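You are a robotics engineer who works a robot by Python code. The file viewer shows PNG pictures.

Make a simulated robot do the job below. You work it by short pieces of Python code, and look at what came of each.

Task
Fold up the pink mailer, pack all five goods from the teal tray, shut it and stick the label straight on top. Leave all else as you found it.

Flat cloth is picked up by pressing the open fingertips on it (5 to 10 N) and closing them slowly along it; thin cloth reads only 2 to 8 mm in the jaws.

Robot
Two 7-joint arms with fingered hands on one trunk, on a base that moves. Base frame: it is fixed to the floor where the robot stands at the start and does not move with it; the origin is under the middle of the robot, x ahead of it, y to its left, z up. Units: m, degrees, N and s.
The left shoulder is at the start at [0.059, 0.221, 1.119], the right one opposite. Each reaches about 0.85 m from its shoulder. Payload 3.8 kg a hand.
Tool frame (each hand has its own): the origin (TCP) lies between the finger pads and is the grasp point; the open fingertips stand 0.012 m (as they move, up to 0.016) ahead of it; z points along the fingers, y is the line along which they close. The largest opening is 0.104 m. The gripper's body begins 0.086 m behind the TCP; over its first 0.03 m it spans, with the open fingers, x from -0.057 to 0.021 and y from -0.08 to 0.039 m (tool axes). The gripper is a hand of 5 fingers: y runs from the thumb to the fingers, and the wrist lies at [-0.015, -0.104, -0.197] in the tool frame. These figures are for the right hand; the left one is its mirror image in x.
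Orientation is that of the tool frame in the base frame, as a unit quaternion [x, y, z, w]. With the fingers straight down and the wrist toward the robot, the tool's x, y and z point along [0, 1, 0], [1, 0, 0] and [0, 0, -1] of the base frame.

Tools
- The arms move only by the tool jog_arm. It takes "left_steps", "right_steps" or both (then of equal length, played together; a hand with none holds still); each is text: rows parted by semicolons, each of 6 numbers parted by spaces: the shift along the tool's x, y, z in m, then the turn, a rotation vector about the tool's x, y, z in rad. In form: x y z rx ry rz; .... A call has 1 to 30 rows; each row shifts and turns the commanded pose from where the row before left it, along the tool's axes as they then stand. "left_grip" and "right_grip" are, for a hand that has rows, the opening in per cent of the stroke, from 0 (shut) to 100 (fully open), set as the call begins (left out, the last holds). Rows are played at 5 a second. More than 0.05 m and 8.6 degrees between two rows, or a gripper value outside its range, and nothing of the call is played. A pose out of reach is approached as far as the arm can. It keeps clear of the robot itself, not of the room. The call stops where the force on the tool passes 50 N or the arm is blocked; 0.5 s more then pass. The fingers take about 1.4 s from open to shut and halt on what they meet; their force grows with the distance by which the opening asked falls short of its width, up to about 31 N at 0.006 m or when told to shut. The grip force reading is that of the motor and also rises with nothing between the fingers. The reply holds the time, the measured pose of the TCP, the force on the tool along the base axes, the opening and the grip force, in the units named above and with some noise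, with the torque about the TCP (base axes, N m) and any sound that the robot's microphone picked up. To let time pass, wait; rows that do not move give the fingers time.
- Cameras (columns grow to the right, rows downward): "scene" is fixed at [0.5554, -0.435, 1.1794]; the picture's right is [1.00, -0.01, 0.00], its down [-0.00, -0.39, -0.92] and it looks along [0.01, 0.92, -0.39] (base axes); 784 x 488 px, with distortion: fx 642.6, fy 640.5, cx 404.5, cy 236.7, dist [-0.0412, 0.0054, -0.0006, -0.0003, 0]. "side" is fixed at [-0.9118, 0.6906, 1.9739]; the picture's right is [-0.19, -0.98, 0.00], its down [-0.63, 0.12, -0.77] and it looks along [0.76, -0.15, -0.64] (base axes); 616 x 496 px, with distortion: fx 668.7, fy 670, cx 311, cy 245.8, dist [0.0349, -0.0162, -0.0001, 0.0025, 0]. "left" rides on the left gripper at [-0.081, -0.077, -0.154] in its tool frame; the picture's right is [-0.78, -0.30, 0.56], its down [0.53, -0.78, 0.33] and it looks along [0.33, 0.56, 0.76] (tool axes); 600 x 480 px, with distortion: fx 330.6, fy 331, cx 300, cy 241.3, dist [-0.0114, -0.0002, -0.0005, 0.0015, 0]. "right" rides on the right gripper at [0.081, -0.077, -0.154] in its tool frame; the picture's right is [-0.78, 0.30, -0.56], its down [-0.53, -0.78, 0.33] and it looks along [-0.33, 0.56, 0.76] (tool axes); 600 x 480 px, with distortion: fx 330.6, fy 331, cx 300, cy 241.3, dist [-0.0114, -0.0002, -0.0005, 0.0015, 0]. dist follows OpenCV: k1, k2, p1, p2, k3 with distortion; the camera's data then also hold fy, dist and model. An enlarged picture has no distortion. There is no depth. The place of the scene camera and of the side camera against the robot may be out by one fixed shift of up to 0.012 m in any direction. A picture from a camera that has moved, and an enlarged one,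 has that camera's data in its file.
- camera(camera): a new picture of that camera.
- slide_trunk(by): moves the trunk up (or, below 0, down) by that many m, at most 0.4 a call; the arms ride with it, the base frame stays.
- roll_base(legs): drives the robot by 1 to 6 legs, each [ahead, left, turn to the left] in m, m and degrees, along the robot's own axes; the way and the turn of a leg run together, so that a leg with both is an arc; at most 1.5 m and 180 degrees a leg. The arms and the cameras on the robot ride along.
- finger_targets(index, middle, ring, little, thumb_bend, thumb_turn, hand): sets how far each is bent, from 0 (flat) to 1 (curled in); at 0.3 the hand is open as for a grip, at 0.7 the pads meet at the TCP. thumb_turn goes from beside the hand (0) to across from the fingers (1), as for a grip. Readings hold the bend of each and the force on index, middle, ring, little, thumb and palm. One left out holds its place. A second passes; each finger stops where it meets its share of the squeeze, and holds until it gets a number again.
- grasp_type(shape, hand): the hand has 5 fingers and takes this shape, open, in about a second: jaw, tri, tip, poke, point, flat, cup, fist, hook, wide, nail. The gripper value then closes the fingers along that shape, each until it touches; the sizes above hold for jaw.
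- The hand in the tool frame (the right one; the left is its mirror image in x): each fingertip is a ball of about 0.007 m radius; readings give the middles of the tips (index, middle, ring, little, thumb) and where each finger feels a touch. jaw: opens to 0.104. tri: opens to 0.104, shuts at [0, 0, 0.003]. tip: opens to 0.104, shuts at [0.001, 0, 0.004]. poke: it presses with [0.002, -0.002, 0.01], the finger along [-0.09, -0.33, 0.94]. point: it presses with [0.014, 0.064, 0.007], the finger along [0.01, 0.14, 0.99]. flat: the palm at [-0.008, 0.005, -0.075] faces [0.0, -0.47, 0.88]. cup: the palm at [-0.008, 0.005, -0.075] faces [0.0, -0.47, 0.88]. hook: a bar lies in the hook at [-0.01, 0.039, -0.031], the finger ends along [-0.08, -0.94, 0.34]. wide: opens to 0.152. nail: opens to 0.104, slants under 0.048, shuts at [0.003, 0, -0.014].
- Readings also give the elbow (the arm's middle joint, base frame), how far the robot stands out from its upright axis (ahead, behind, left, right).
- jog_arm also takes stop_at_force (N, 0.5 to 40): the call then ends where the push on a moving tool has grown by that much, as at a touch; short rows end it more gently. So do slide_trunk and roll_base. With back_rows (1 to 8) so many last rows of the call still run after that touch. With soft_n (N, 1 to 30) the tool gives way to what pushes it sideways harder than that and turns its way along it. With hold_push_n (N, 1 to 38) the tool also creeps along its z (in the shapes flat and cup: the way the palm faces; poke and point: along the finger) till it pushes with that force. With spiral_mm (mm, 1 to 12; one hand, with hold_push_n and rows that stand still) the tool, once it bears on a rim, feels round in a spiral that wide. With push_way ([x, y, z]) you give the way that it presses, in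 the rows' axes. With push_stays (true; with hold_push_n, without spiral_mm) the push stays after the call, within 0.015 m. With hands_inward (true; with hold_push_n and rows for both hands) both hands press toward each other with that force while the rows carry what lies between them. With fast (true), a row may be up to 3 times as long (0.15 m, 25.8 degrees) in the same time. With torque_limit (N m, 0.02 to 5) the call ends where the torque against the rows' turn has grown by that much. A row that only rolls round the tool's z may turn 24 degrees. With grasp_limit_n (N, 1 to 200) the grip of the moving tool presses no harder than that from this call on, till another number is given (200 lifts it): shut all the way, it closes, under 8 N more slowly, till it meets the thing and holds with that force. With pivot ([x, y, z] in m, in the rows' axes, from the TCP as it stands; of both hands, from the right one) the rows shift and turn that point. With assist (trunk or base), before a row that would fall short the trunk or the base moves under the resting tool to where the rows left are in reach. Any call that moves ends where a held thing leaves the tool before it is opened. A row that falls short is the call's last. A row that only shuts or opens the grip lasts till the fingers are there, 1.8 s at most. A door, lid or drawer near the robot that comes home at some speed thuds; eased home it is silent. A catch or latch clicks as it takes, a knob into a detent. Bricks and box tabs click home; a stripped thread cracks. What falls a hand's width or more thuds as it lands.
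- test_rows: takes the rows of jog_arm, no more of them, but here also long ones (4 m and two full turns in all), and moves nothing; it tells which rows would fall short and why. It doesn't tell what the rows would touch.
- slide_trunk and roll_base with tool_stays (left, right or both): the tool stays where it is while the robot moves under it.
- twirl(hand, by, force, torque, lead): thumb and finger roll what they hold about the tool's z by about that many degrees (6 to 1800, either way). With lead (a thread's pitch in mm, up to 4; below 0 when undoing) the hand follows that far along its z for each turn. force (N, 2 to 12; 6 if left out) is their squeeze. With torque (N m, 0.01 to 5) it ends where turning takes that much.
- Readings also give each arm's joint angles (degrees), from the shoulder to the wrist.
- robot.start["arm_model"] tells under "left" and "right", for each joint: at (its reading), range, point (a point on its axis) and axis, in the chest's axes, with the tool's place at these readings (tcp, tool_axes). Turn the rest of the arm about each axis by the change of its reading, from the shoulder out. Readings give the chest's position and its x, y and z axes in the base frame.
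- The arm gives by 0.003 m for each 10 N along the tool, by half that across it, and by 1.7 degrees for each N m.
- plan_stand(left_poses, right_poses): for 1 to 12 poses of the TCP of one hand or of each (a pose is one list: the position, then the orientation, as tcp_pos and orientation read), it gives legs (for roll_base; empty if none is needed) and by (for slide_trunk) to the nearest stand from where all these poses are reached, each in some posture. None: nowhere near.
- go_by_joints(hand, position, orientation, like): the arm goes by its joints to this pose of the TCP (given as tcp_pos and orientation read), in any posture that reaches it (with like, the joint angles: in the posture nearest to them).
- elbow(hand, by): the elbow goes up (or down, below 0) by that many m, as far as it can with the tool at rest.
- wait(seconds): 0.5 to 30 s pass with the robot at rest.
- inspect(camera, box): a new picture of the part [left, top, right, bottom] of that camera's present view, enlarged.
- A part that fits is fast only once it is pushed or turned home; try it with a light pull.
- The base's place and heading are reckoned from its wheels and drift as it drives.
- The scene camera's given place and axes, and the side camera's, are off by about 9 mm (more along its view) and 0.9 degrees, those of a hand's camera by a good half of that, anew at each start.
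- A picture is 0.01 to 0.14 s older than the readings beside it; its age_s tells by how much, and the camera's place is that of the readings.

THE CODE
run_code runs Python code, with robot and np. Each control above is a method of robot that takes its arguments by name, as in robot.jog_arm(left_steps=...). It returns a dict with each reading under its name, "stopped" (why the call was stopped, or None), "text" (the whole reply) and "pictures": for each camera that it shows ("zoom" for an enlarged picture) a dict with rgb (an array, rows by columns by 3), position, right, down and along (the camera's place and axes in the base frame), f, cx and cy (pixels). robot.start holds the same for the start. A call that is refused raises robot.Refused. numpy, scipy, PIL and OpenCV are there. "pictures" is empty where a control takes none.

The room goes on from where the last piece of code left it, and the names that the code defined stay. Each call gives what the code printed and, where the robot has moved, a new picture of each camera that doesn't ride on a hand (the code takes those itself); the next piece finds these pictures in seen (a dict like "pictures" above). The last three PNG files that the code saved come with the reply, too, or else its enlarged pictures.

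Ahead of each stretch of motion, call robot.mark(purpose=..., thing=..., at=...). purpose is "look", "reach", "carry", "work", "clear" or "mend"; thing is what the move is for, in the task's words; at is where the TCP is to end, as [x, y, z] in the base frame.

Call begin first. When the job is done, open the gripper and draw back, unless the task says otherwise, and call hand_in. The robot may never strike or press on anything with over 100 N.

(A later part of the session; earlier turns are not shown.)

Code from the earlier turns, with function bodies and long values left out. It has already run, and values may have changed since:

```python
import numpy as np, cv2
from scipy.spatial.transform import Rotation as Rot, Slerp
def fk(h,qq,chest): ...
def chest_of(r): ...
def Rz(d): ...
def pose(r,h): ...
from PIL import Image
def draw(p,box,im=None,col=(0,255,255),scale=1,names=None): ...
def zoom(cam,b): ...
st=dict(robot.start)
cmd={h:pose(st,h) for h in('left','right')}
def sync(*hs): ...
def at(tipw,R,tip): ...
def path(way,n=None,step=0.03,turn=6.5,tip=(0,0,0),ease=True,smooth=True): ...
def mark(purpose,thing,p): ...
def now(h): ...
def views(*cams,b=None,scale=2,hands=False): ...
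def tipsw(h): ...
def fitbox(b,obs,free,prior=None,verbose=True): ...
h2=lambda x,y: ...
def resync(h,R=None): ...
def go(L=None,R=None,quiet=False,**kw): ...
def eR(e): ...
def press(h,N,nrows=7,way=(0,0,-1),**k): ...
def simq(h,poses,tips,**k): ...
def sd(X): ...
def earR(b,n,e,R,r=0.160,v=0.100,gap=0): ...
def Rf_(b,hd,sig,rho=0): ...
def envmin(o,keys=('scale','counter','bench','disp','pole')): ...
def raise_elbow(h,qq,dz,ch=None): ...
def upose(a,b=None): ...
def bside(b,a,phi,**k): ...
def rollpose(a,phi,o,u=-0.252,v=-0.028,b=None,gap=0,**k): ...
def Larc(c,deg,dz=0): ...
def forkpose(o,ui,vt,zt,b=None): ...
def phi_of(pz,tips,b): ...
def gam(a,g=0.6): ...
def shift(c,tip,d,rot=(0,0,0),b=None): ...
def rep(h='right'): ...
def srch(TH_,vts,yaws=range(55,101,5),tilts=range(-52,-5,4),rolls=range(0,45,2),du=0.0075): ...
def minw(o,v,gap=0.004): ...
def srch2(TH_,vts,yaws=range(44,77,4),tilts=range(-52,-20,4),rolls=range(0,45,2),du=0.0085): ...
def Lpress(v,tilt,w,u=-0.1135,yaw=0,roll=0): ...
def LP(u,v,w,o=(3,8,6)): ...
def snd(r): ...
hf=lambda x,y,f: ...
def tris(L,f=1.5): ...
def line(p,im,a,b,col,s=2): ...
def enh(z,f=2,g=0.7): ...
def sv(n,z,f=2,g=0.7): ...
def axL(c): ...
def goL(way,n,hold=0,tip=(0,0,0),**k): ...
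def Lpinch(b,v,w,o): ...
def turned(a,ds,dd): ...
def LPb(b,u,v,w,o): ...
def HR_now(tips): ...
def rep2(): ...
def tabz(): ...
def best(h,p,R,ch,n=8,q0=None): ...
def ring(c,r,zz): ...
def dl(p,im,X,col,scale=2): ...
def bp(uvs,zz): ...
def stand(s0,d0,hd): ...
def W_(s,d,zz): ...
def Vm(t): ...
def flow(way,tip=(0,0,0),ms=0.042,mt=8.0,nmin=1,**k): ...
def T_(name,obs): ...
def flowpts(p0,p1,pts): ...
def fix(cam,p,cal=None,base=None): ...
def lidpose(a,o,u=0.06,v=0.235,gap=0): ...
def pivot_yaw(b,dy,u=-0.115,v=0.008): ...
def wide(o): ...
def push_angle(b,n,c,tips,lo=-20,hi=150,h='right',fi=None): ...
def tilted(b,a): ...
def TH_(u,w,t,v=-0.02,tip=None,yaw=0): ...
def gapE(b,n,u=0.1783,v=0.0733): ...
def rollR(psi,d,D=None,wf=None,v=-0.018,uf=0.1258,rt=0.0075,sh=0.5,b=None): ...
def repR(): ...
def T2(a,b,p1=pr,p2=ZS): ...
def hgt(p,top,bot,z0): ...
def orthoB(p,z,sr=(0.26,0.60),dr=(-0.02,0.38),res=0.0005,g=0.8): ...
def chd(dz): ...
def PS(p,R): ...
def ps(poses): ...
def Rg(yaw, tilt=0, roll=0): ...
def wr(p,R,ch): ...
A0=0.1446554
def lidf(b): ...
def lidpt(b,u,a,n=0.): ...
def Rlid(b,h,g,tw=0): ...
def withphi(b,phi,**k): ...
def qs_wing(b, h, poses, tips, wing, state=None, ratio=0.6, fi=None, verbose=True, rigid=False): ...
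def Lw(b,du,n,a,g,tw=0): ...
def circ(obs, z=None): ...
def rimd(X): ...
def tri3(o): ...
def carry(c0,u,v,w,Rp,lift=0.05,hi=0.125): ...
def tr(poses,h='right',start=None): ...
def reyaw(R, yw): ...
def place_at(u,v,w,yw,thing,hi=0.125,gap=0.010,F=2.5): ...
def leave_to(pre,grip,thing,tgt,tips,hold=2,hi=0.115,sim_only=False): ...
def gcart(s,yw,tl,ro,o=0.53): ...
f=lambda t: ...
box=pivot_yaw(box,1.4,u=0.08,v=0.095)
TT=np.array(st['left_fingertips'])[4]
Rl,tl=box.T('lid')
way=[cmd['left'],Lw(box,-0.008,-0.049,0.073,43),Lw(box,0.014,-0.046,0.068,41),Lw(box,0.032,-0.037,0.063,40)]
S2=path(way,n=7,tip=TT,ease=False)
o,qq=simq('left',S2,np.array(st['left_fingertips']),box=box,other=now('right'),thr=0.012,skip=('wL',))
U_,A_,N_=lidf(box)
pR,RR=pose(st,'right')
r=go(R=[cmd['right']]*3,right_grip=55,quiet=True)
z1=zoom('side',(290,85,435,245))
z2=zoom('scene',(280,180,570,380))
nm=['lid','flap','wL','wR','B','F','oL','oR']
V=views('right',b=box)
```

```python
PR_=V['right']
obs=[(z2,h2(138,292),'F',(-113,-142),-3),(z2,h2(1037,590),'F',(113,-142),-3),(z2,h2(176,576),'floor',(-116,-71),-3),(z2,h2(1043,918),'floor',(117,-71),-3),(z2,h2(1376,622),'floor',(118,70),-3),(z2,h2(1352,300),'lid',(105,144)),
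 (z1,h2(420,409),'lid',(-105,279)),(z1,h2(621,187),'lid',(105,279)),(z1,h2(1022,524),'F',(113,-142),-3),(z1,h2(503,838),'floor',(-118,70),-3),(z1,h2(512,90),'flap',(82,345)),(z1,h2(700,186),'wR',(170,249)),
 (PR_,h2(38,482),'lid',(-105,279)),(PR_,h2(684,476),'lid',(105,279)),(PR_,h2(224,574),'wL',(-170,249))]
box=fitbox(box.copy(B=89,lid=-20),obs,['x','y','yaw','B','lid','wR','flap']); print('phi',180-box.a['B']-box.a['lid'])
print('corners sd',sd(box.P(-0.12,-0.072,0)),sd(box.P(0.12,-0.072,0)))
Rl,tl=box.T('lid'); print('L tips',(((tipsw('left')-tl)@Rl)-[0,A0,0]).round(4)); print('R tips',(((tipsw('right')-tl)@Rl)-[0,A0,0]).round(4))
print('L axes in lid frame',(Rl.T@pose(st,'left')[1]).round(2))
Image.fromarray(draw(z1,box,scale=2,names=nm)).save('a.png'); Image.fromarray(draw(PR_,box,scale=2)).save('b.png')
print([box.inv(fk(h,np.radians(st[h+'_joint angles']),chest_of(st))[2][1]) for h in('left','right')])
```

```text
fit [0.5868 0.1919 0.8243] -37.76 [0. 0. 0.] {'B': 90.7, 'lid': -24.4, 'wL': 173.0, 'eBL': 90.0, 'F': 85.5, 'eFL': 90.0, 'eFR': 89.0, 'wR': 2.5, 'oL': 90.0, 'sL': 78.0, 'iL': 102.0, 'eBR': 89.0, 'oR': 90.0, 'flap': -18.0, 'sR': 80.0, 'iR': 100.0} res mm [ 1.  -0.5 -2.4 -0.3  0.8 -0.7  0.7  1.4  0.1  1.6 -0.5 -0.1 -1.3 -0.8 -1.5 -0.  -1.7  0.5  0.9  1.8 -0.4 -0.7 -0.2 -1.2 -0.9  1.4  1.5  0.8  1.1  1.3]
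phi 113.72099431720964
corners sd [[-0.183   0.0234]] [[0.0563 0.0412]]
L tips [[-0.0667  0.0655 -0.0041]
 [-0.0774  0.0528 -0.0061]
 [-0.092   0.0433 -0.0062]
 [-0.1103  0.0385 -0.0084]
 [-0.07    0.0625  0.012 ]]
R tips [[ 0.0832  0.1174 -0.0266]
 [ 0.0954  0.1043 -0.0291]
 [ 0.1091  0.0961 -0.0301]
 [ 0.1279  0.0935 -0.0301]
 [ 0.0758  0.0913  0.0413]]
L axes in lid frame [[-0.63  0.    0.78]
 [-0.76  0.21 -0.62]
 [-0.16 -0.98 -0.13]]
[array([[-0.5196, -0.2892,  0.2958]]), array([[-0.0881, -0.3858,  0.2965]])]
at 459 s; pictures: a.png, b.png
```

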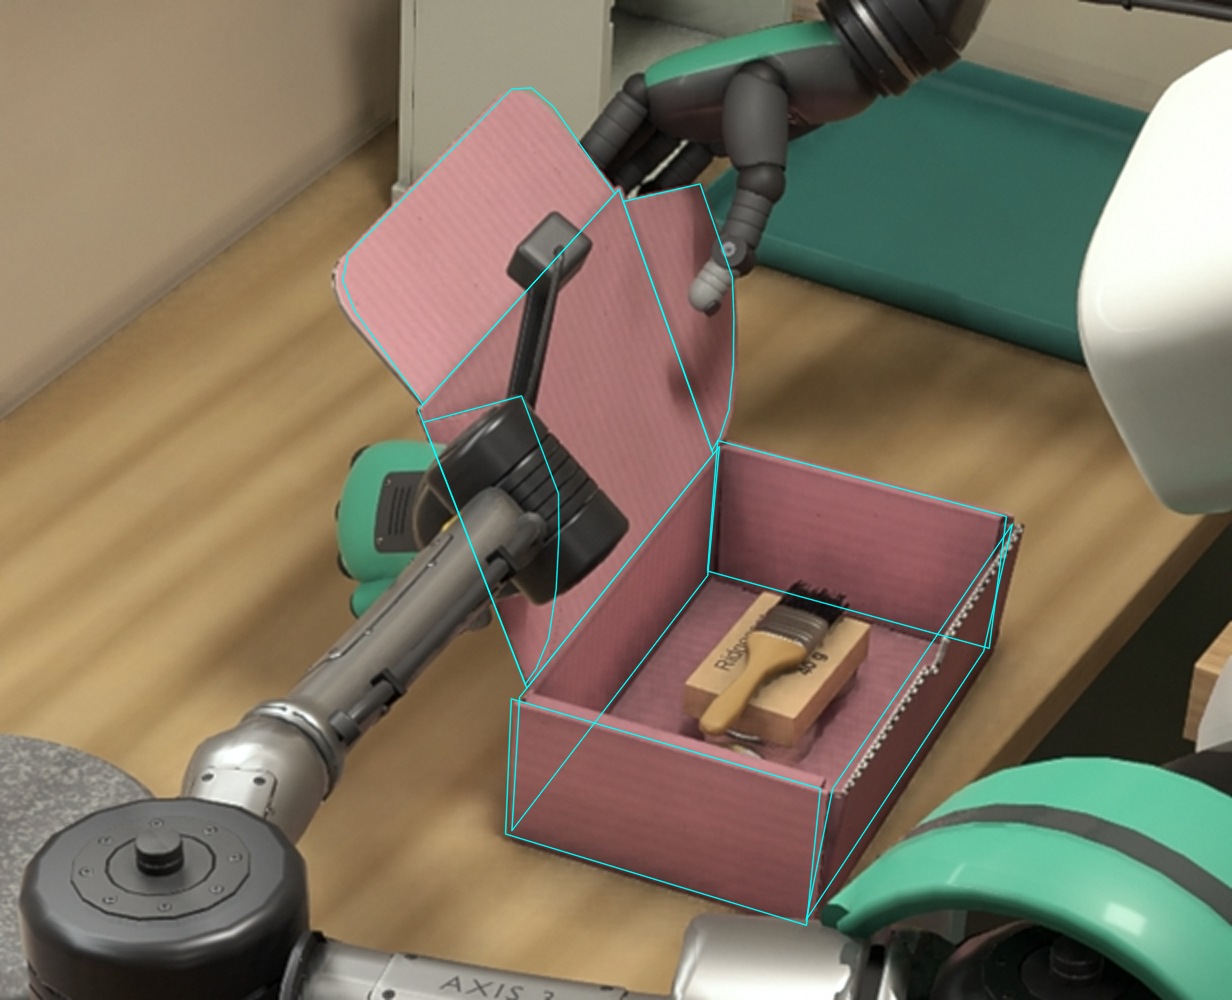

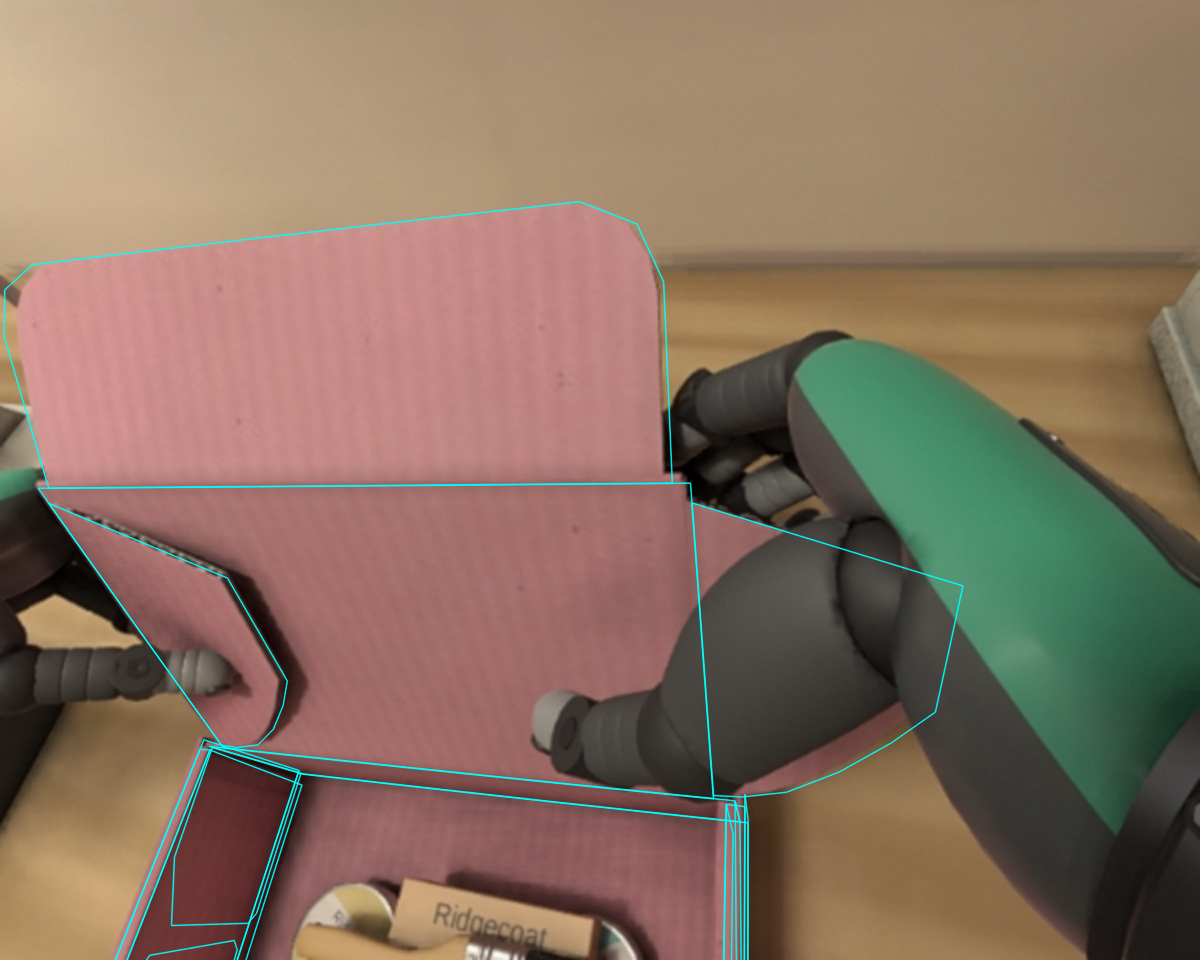

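```python
PIN=np.array([0.0,-0.009,0.003])   # middle of the pinched stack in the left tool frame
pL,RL=pose(st,'left'); Rl,tl=box.T('lid'); loc=(pL+RL@PIN-tl)@Rl; print(loc-[0,A0,0])
def Lon(b,phiR,g=39.0):
    R,t=b.T('lid'); return at(R@loc+t,Rlid(withphi(b,phiR),'left',g),PIN)
resync('left',R=cmd['left'][1]); off=cmd['left'][0]-pL; print(off)
b1=withphi(box.copy(B=88),91)
b2=withphi(box.copy(B=86),98); b2.c=box.P(0.015,0.045,0); b2.yaw=box.yaw-2
tipsR=np.array(st['right_fingertips']); TI=tipsR[0]
def Rw_(b,du,n,a,g=40,yaw=0,phiR=None):
    R=Rlid(b if phiR is None else withphi(b,phiR),'right',g); return at(lidpt(b,0.107+du,a,n),Rz(yaw)@R,TI)
startR=Rw_(b2,0.054,0.028,0.100,42,yaw=-8)
mids=[withphi(box.copy(B=90.7-2.7*t),113.7-22.7*t) for t in np.linspace(0,1,6)[1:]]
L1=[Lon(b,101.7-9.7*(i+1)/5) for i,b in enumerate(mids)]
L1=[(p+off*[0,0,0.5],R) for p,R in L1]
print(tr(L1,'left'),box.inv(np.array([c[0] for c in L1])).round(4),box.inv(cmd['left'][0]))
def bint(a,b,t):
    c=a.copy(**{k:a.a[k]*(1-t)+b.a[k]*t for k in a.a}); c.c=a.c*(1-t)+b.c*t; c.yaw=a.yaw*(1-t)+b.yaw*t; return c
n=10; ts=np.arange(1,n+1)/n; ts=ts-0.27*np.sin(2*np.pi*ts)/(2*np.pi)
bb=[bint(b1,b2,t) for t in ts]
R2=path([cmd['right'],(0.5*(cmd['right'][0]+startR[0])+box.R@np.array([0.012,-0.008,0.006]),Slerp([0,1],Rot.from_matrix([cmd['right'][1],startR[1]]))(0.5).as_matrix()),startR],n=n)
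simq('right',[cmd['right']],tipsR,box=b1,thr=0.015); o,qq=simq('right',R2,tipsR,box=bb,thr=0.015); print(tr(R2))
```

```text
[-0.0715  0.0589  0.0052]
[ 0.0016 -0.0034 -0.0054]
OK [[-0.0739  0.0942  0.1288]
 [-0.0739  0.0903  0.1301]
 [-0.0739  0.0863  0.131 ]
 [-0.0739  0.0823  0.1315]
 [-0.0739  0.0783  0.1317]] [[-0.0705  0.0963  0.1245]]
   0  thumb/lid:-1 thumb/wR:3 thumb/flap:4 palm/wR:11 ('q', [109.0, 74.0, -99.0, 89.0, -51.0, 49.0, -164.0], 'elb', [0.2, -0.34, 0.31])
   0  thumb/lid:5 thumb/wR:10 palm/wR:12 thumb/flap:13 
   1  thumb/lid:11 palm/wR:14 
   9   ('q', [69.0, 56.0, -33.0, 59.0, -76.0, 79.0, -170.0], 'elb', [0.18, -0.28, 0.23])
OK
at 459 s; pictures: scene, side
```

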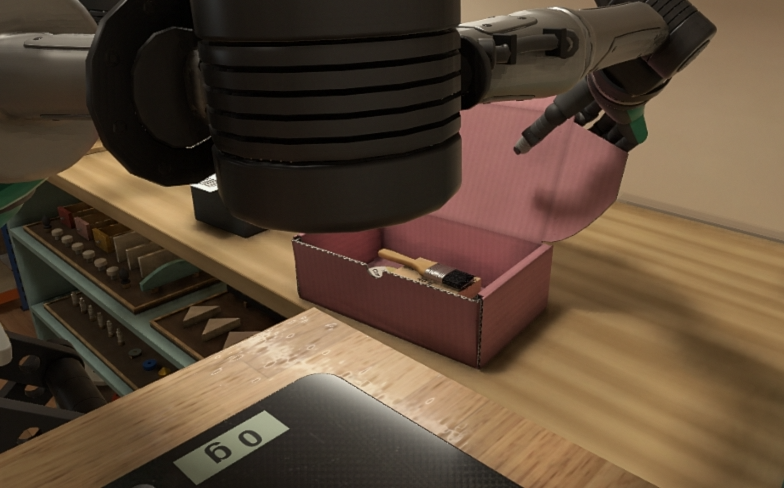

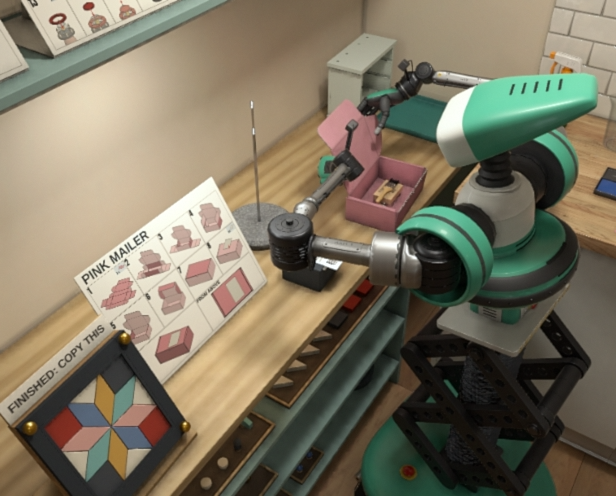

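```python
startR=Rw_(b2,0.053,0.026,0.100,45,yaw=-24)
L2=[Lon(b,92+4*t) for b,t in zip(bb,ts)]; L2=[(p+[0,0,0.0008],R) for p,R in L2]
LL=L1+[(L1[-1][0]-off*[0,0,0.5],L1[-1][1])]+L2; BB=mids+[b1]+bb
f=lambda t:Slerp([0,1],Rot.from_matrix([cmd['right'][1],startR[1]]))(t).as_matrix()
RR_=path([cmd['right'],at(lidpt(b1,0.107+0.035,0.135,0.040),f(0.45),TI),at(lidpt(bb[4],0.107+0.050,0.115,0.036),f(0.8),TI),startR],n=len(LL),tip=TI)
oL,ql=simq('left',LL,np.array(st['left_fingertips']),box=BB,thr=0.012,skip=('lid','wL'))
o,qq=simq('right',RR_,tipsR,box=BB,thr=0.016); print(tr(RR_),tr(LL,'left'),envmin(oL))
way=[startR,Rw_(b2,0.053,0.004,0.099,45,yaw=-24),Rw_(b2,0.046,-0.026,0.098,45,yaw=-24),Rw_(b2,0.024,-0.046,0.098,45,yaw=-24),Rw_(b2,-0.001,-0.048,0.098,45,yaw=-24)]
SR=path(way,n=11,tip=TI,ease=False); bs=qs_wing(b2.copy(wR=2),'right',[startR]+SR,tipsR,'wR',rigid=True)
o,qq=simq('right',SR,tipsR,box=bs[1:],thr=0.016,q0=qq,skip=('wR',),other=oL[-1])
```

```text
15   ('q', [96.0, 24.0, -92.0, 98.0, 43.0, -46.0, 125.0], 'elb', [-0.55, 0.0, 0.28])
   0  little/wR:2 index/flap:13 palm/wR:14 ring/wR:15 index/lid:16 
   1  little/wR:7 
   2  little/wR:12 
   7  little/wR:15 ring/wR:15 
   8  ring/wR:14 little/wR:14 
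   9  ring/wR:13 little/wR:16 
   10  ring/wR:13 
   11  ring/wR:13 
   12  ring/wR:12 middle/wR:15 
   13  ring/wR:12 middle/wR:15 
   14  ring/wR:13 middle/wR:15 
   15  ring/wR:14 middle/wR:16 ('q', [111.0, 75.0, -101.0, 81.0, -58.0, 48.0, -153.0], 'elb', [0.2, -0.34, 0.31])
OK OK {'scale': 327, 'counter': 256, 'bench': 100, 'disp': 128, 'pole': 140}
  0 wing 2 lid +0 ring gap 13.3 at b=76 a=78 side -21
  1 wing 2 lid +0 middle gap 5.4 at b=64 a=86 side -15
  2 wing 6 lid +0 middle gap 0.1 at b=64 a=86 side -10
  3 wing 15 lid +0 middle gap 0.0 at b=63 a=85 side -10
  4 wing 25 lid +0 index gap 0.2 at b=52 a=98 side -10
  5 wing 36 lid +0 index gap 0.7 at b=52 a=98 side -11
  6 wing 46 lid +0 index gap 0.5 at b=50 a=98 side -11
  7 wing 58 lid +0 index gap 0.7 at b=48 a=98 side -11
  8 wing 69 lid +0 index gap 0.3 at b=49 a=98 side -10
  9 wing 79 lid +0 index gap 0.4 at b=50 a=98 side -10
  10 wing 90 lid +0 index gap -0.1 at b=48 a=98 side -10
  11 wing 104 lid +0 index gap 0.3 at b=45 a=98 side -10
   10   ('q', [114.0, 90.0, -100.0, 106.0, -70.0, 47.0, -138.0], 'elb', [0.2, -0.42, 0.3])
at 459 s; pictures: scene, side
```

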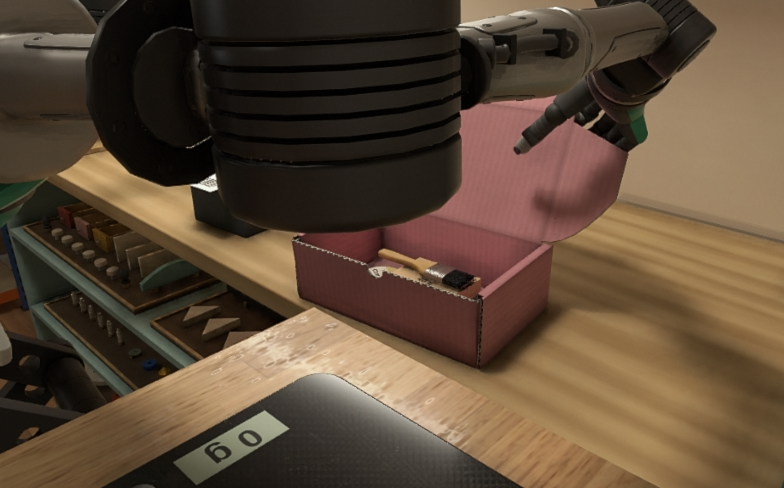

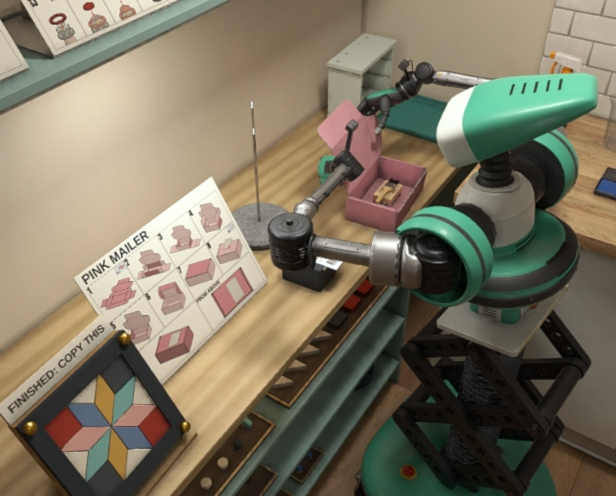

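```python
mark('mend','pink mailer: slide it back from the bench edge',L2[-1][0])
L1b=[(p+np.array([0,0,0.004])*(i+1)/5,R) for i,(p,R) in enumerate(L1)]
r=go(L1b,RR_[:5],quiet=True); print(r['stopped'],np.array(st['left_wrist_force'])@box.R,st['left_finger forces'],st['right_finger forces'],(box.inv(pose(st,'left')[0])-box.inv(cmd['left'][0]))*1000)
z1=zoom('side',(290,85,435,245)); Image.fromarray(draw(z1,b1,scale=2,names=nm)).save('a.png'); V=views('right',b=b1)
```

```text
None [ 3.0363  5.388  15.5   ] [15.8, 11.9, 4.7, 0.6, 28.5, 0.0] [0.0, 0.1, 0.1, 0.0, 0.1, 0.1] [[-0.2697 -1.1737  1.3453]]
at 461 s; pictures: scene, side, a.png, v_right.png
```

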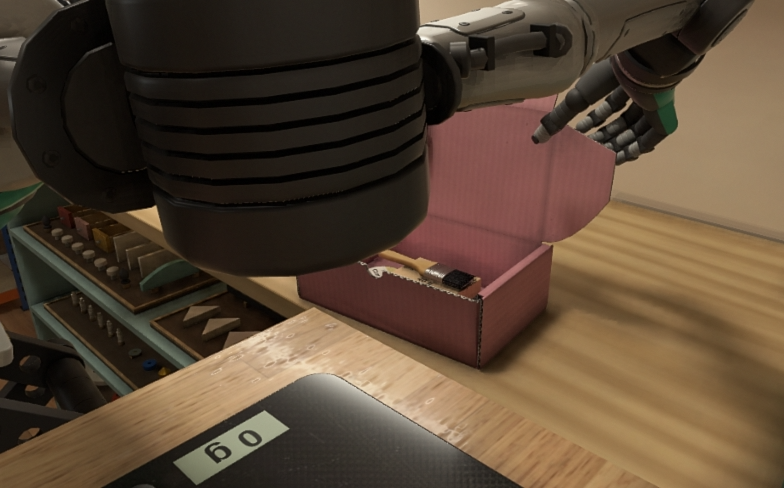

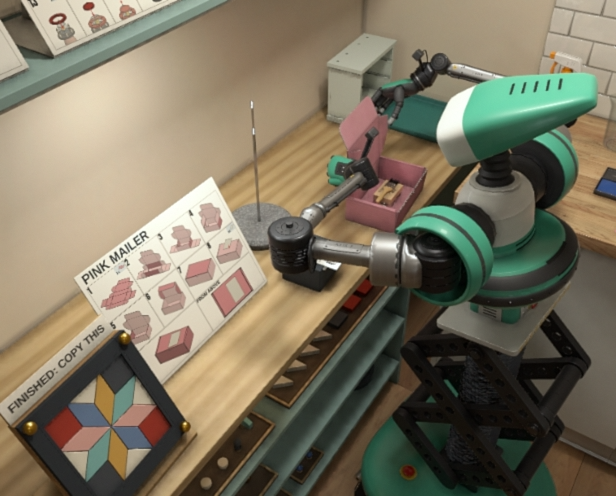

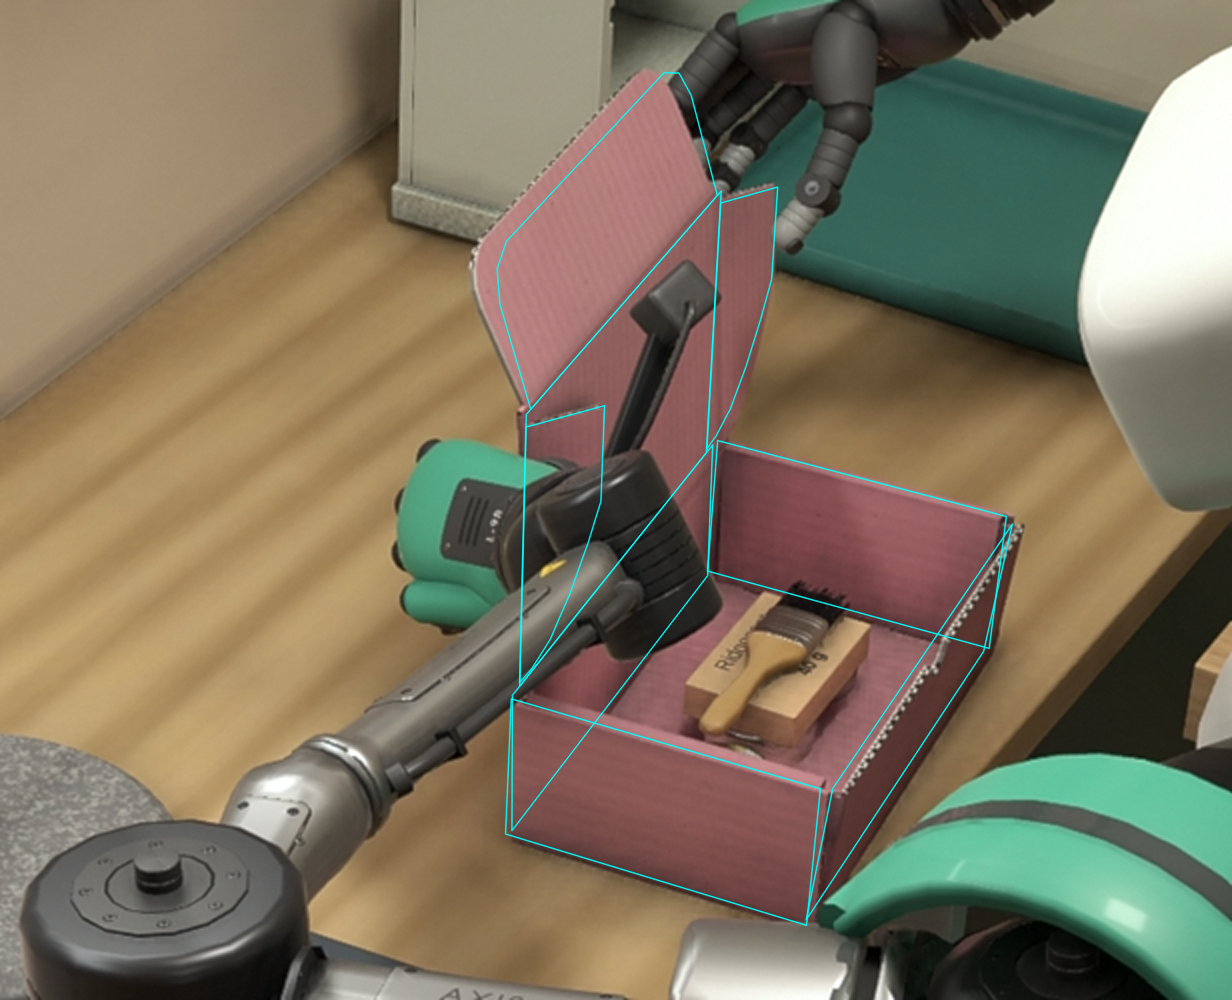

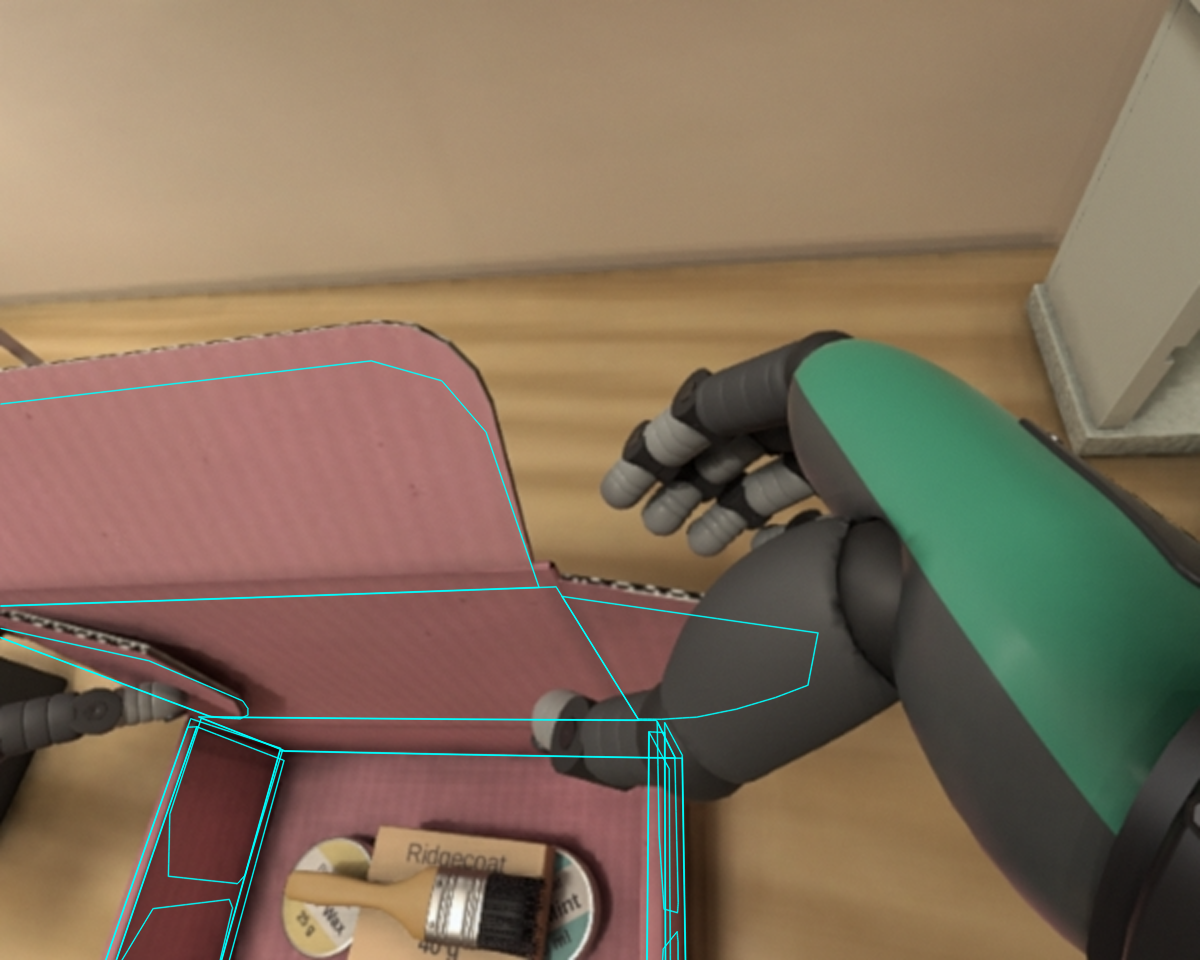

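```python
F=np.array(st['left_wrist_force']); c=cmd['left']
r=go(L=[(c[0]+F*0.00025,c[1]),(c[0]+F*0.00048,c[1])],R=RR_[5:7],quiet=True); F=np.array(st['left_wrist_force']); print(F@box.R)
if F[2]>3:
    c=cmd['left']; r=go(L=[(c[0]+F*0.0005,c[1])],quiet=True); F=np.array(st['left_wrist_force']); print(F@box.R)
sync('left'); pL,RL=pose(st,'left')
d0=pL-Lon(b1,92)[0]; print('offset',d0.round(4))
L2=[Lon(b,92+4*t) for b,t in zip(bb,ts)]; L2=[(p+d0+[0,0,0.0005],R) for p,R in L2]
R2=path([cmd['right']]+RR_[8::3][:-1]+[startR],n=len(L2),tip=TI)
if abs(F[2])<4:
    r=go(L2,R2,quiet=True); print(r['stopped'],np.array(st['left_wrist_force'])@box.R,st['left_finger forces'],st['right_finger forces'])
z1=zoom('side',(290,85,435,245)); Image.fromarray(draw(z1,b2,scale=2,names=nm)).save('a.png'); V=views('right',b=b2)
z2=zoom('scene',(280,180,570,380)); Image.fromarray(draw(z2,b2,scale=2,names=nm)).save('b.png')
```

```text
[-1.2961  1.0199  2.4   ]
offset [0.0007 0.     0.0008]
None [0.7549 0.3318 0.8   ] [17.8, 8.3, 2.0, 0.0, 28.2, 0.0] [0.0, 0.0, 0.1, 0.1, 0.1, 0.0]
at 465 s; pictures: scene, side, a.png, v_right.png, b.png
```

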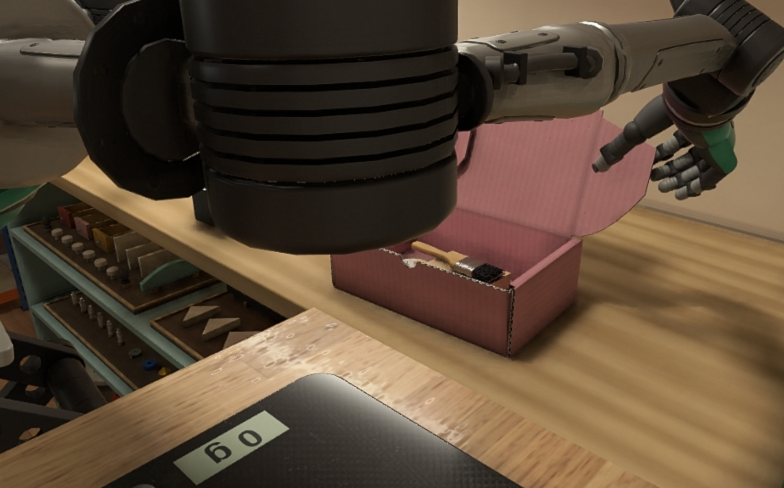

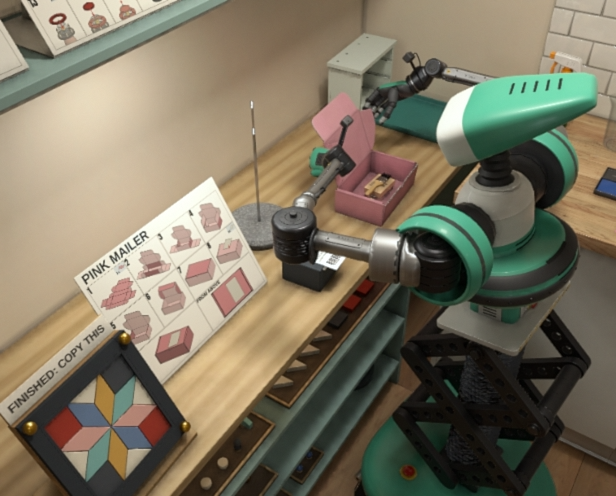

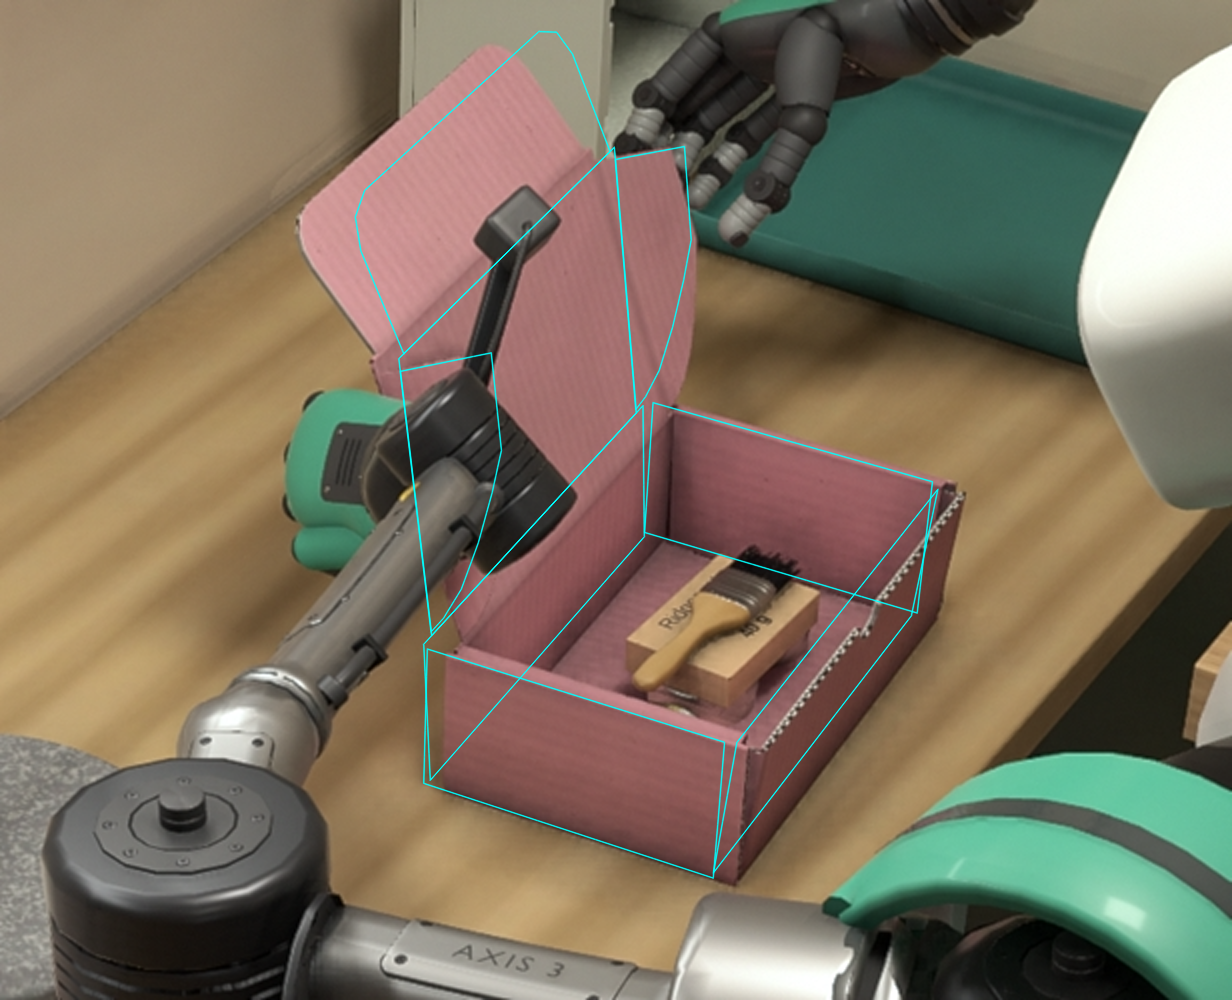

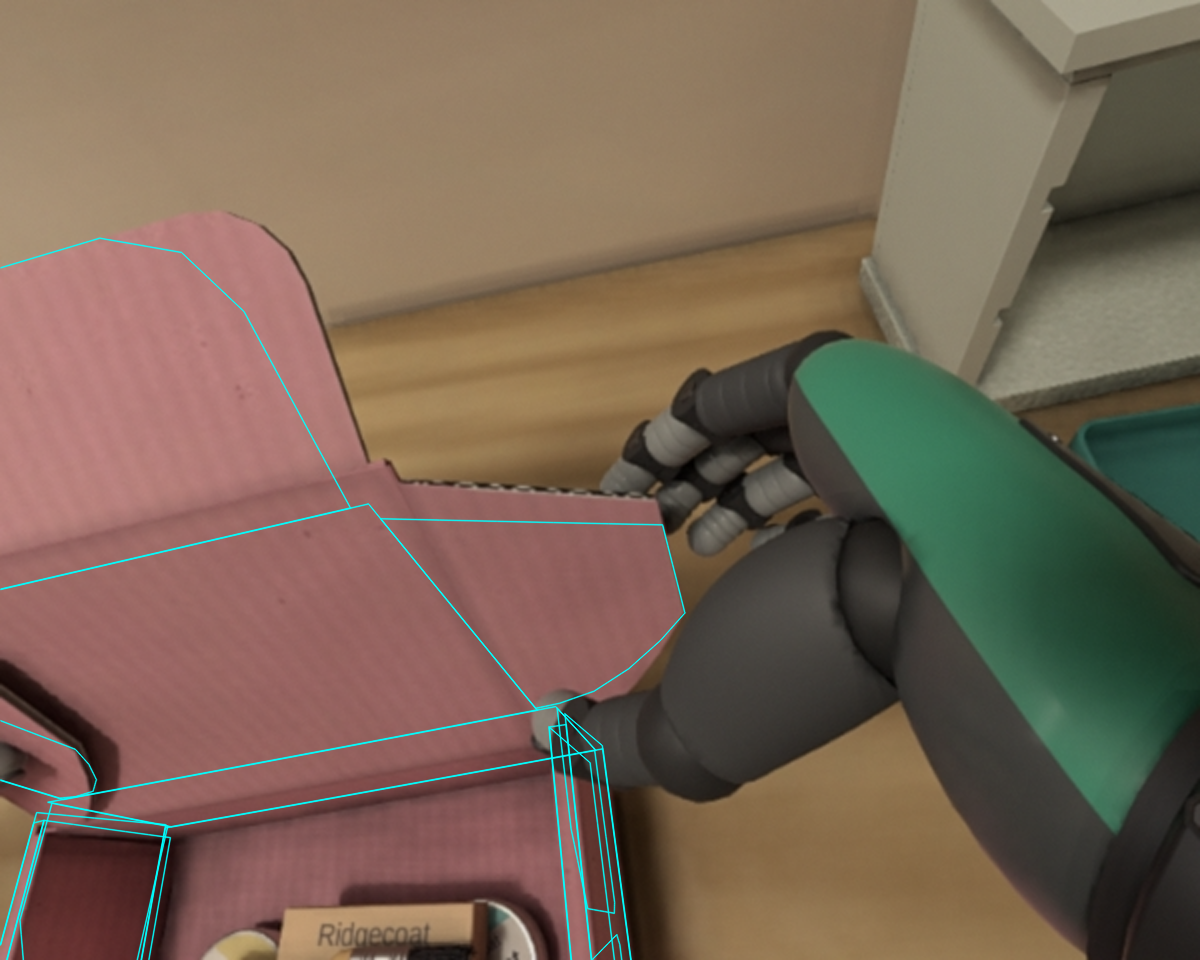

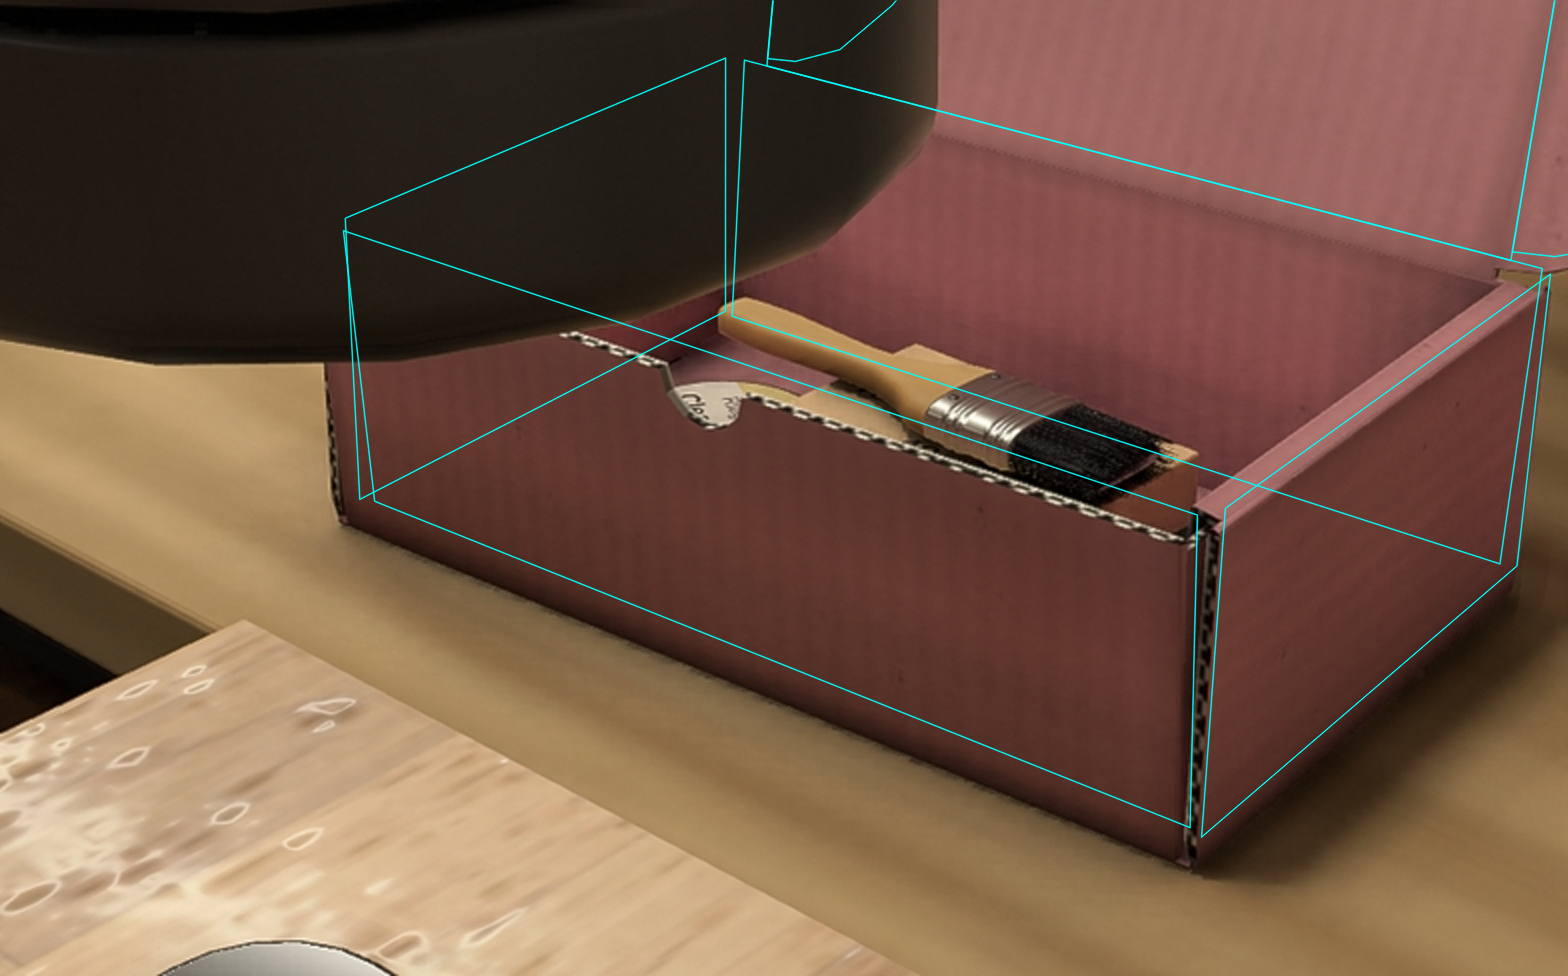

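```python
PR_=V['right']
obs=[(z2,h2(1187,540),'F',(113,-142),-3),(z2,h2(343,524),'floor',(-116,-71),-3),(z2,h2(1190,868),'floor',(117,-71),-3),(z2,h2(1515,592),'floor',(118,70),-3),(z2,h2(1497,270),'lid',(105,144)),
 (z1,h2(372,360),'lid',(-105,279)),(z1,h2(591,151),'lid',(105,279)),(z1,h2(963,492),'F',(113,-142),-3),(z1,h2(443,790),'floor',(-118,70),-3),(z1,h2(735,884),'floor',(-118,-71),-3),(z1,h2(490,44),'flap',(82,345)),
 (PR_,h2(387,461),'lid',(105,279)),(PR_,h2(657,500),'wR',(170,249))]
box=fitbox(withphi(b2.copy(B=90),108),obs,['x','y','yaw','B','lid','wR','flap']); ph0=180-box.a['B']-box.a['lid']; print('phi',ph0)
print('corners sd',sd(box.P(-0.12,-0.072,0)),sd(box.P(0.12,-0.072,0)))
sync('left'); pL,RL=pose(st,'left'); Rl,tl=box.T('lid'); loc=(pL+RL@PIN-tl)@Rl; print(loc-[0,A0,0],(Rl.T@RL).round(2))
b3=withphi(box,98)
d=b3.T('lid')[0]@loc+b3.T('lid')[1]-(pL+RL@PIN); print(d@box.R)
mark('work','lid of the pink mailer',pL+d)
W=[(pL+d*t+[0,0,-0.003*min(1,2*t)],RL) for t in(0.15,0.45,0.8,1.0)]
r=go(L=W,quiet=True); print(np.array(st['left_wrist_force'])@box.R)
r=press('left',24,nrows=5,push_stays=True,quiet=True); print(r['stopped'],np.array(st['left_wrist_force'])@box.R,st['left_finger forces'])
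z1=zoom('side',(290,85,435,245)); Image.fromarray(draw(z1,b3,scale=2,names=nm)).save('a.png'); V=views('right',b=b3)
```

```text
fit [0.6227 0.2103 0.8243] -39.42 [0. 0. 0.] {'B': 90.0, 'lid': -19.3, 'wL': 173.0, 'eBL': 90.0, 'F': 85.5, 'eFL': 90.0, 'eFR': 89.0, 'wR': 1.1, 'oL': 90.0, 'sL': 78.0, 'iL': 102.0, 'eBR': 89.0, 'oR': 90.0, 'flap': -17.8, 'sR': 80.0, 'iR': 100.0} res mm [-0.7  0.3 -0.3  0.7  1.5  1.  -0.1  1.  -0.4  0.   0.8 -0.2 -1.6 -1.2 -0.8 -0.1 -0.1  2.1 -1.4  1.8  0.   0.   0.1  1.   1.9 -0.3]
phi 109.31061009213562
corners sd [[-0.171   0.0645]] [[0.0688 0.0753]]
[-0.0718  0.0594  0.0047] [[-0.63  0.    0.78]
 [-0.76  0.22 -0.61]
 [-0.18 -0.97 -0.14]]
[-0.     -0.0116  0.0019]
[-0.8118  1.145   3.4   ]
None [-2.2412  7.6077 20.4   ] [19.9, 8.2, 0.8, 0.1, 31.1, 0.0]
at 468 s; pictures: scene, side, a.png, v_right.png
```

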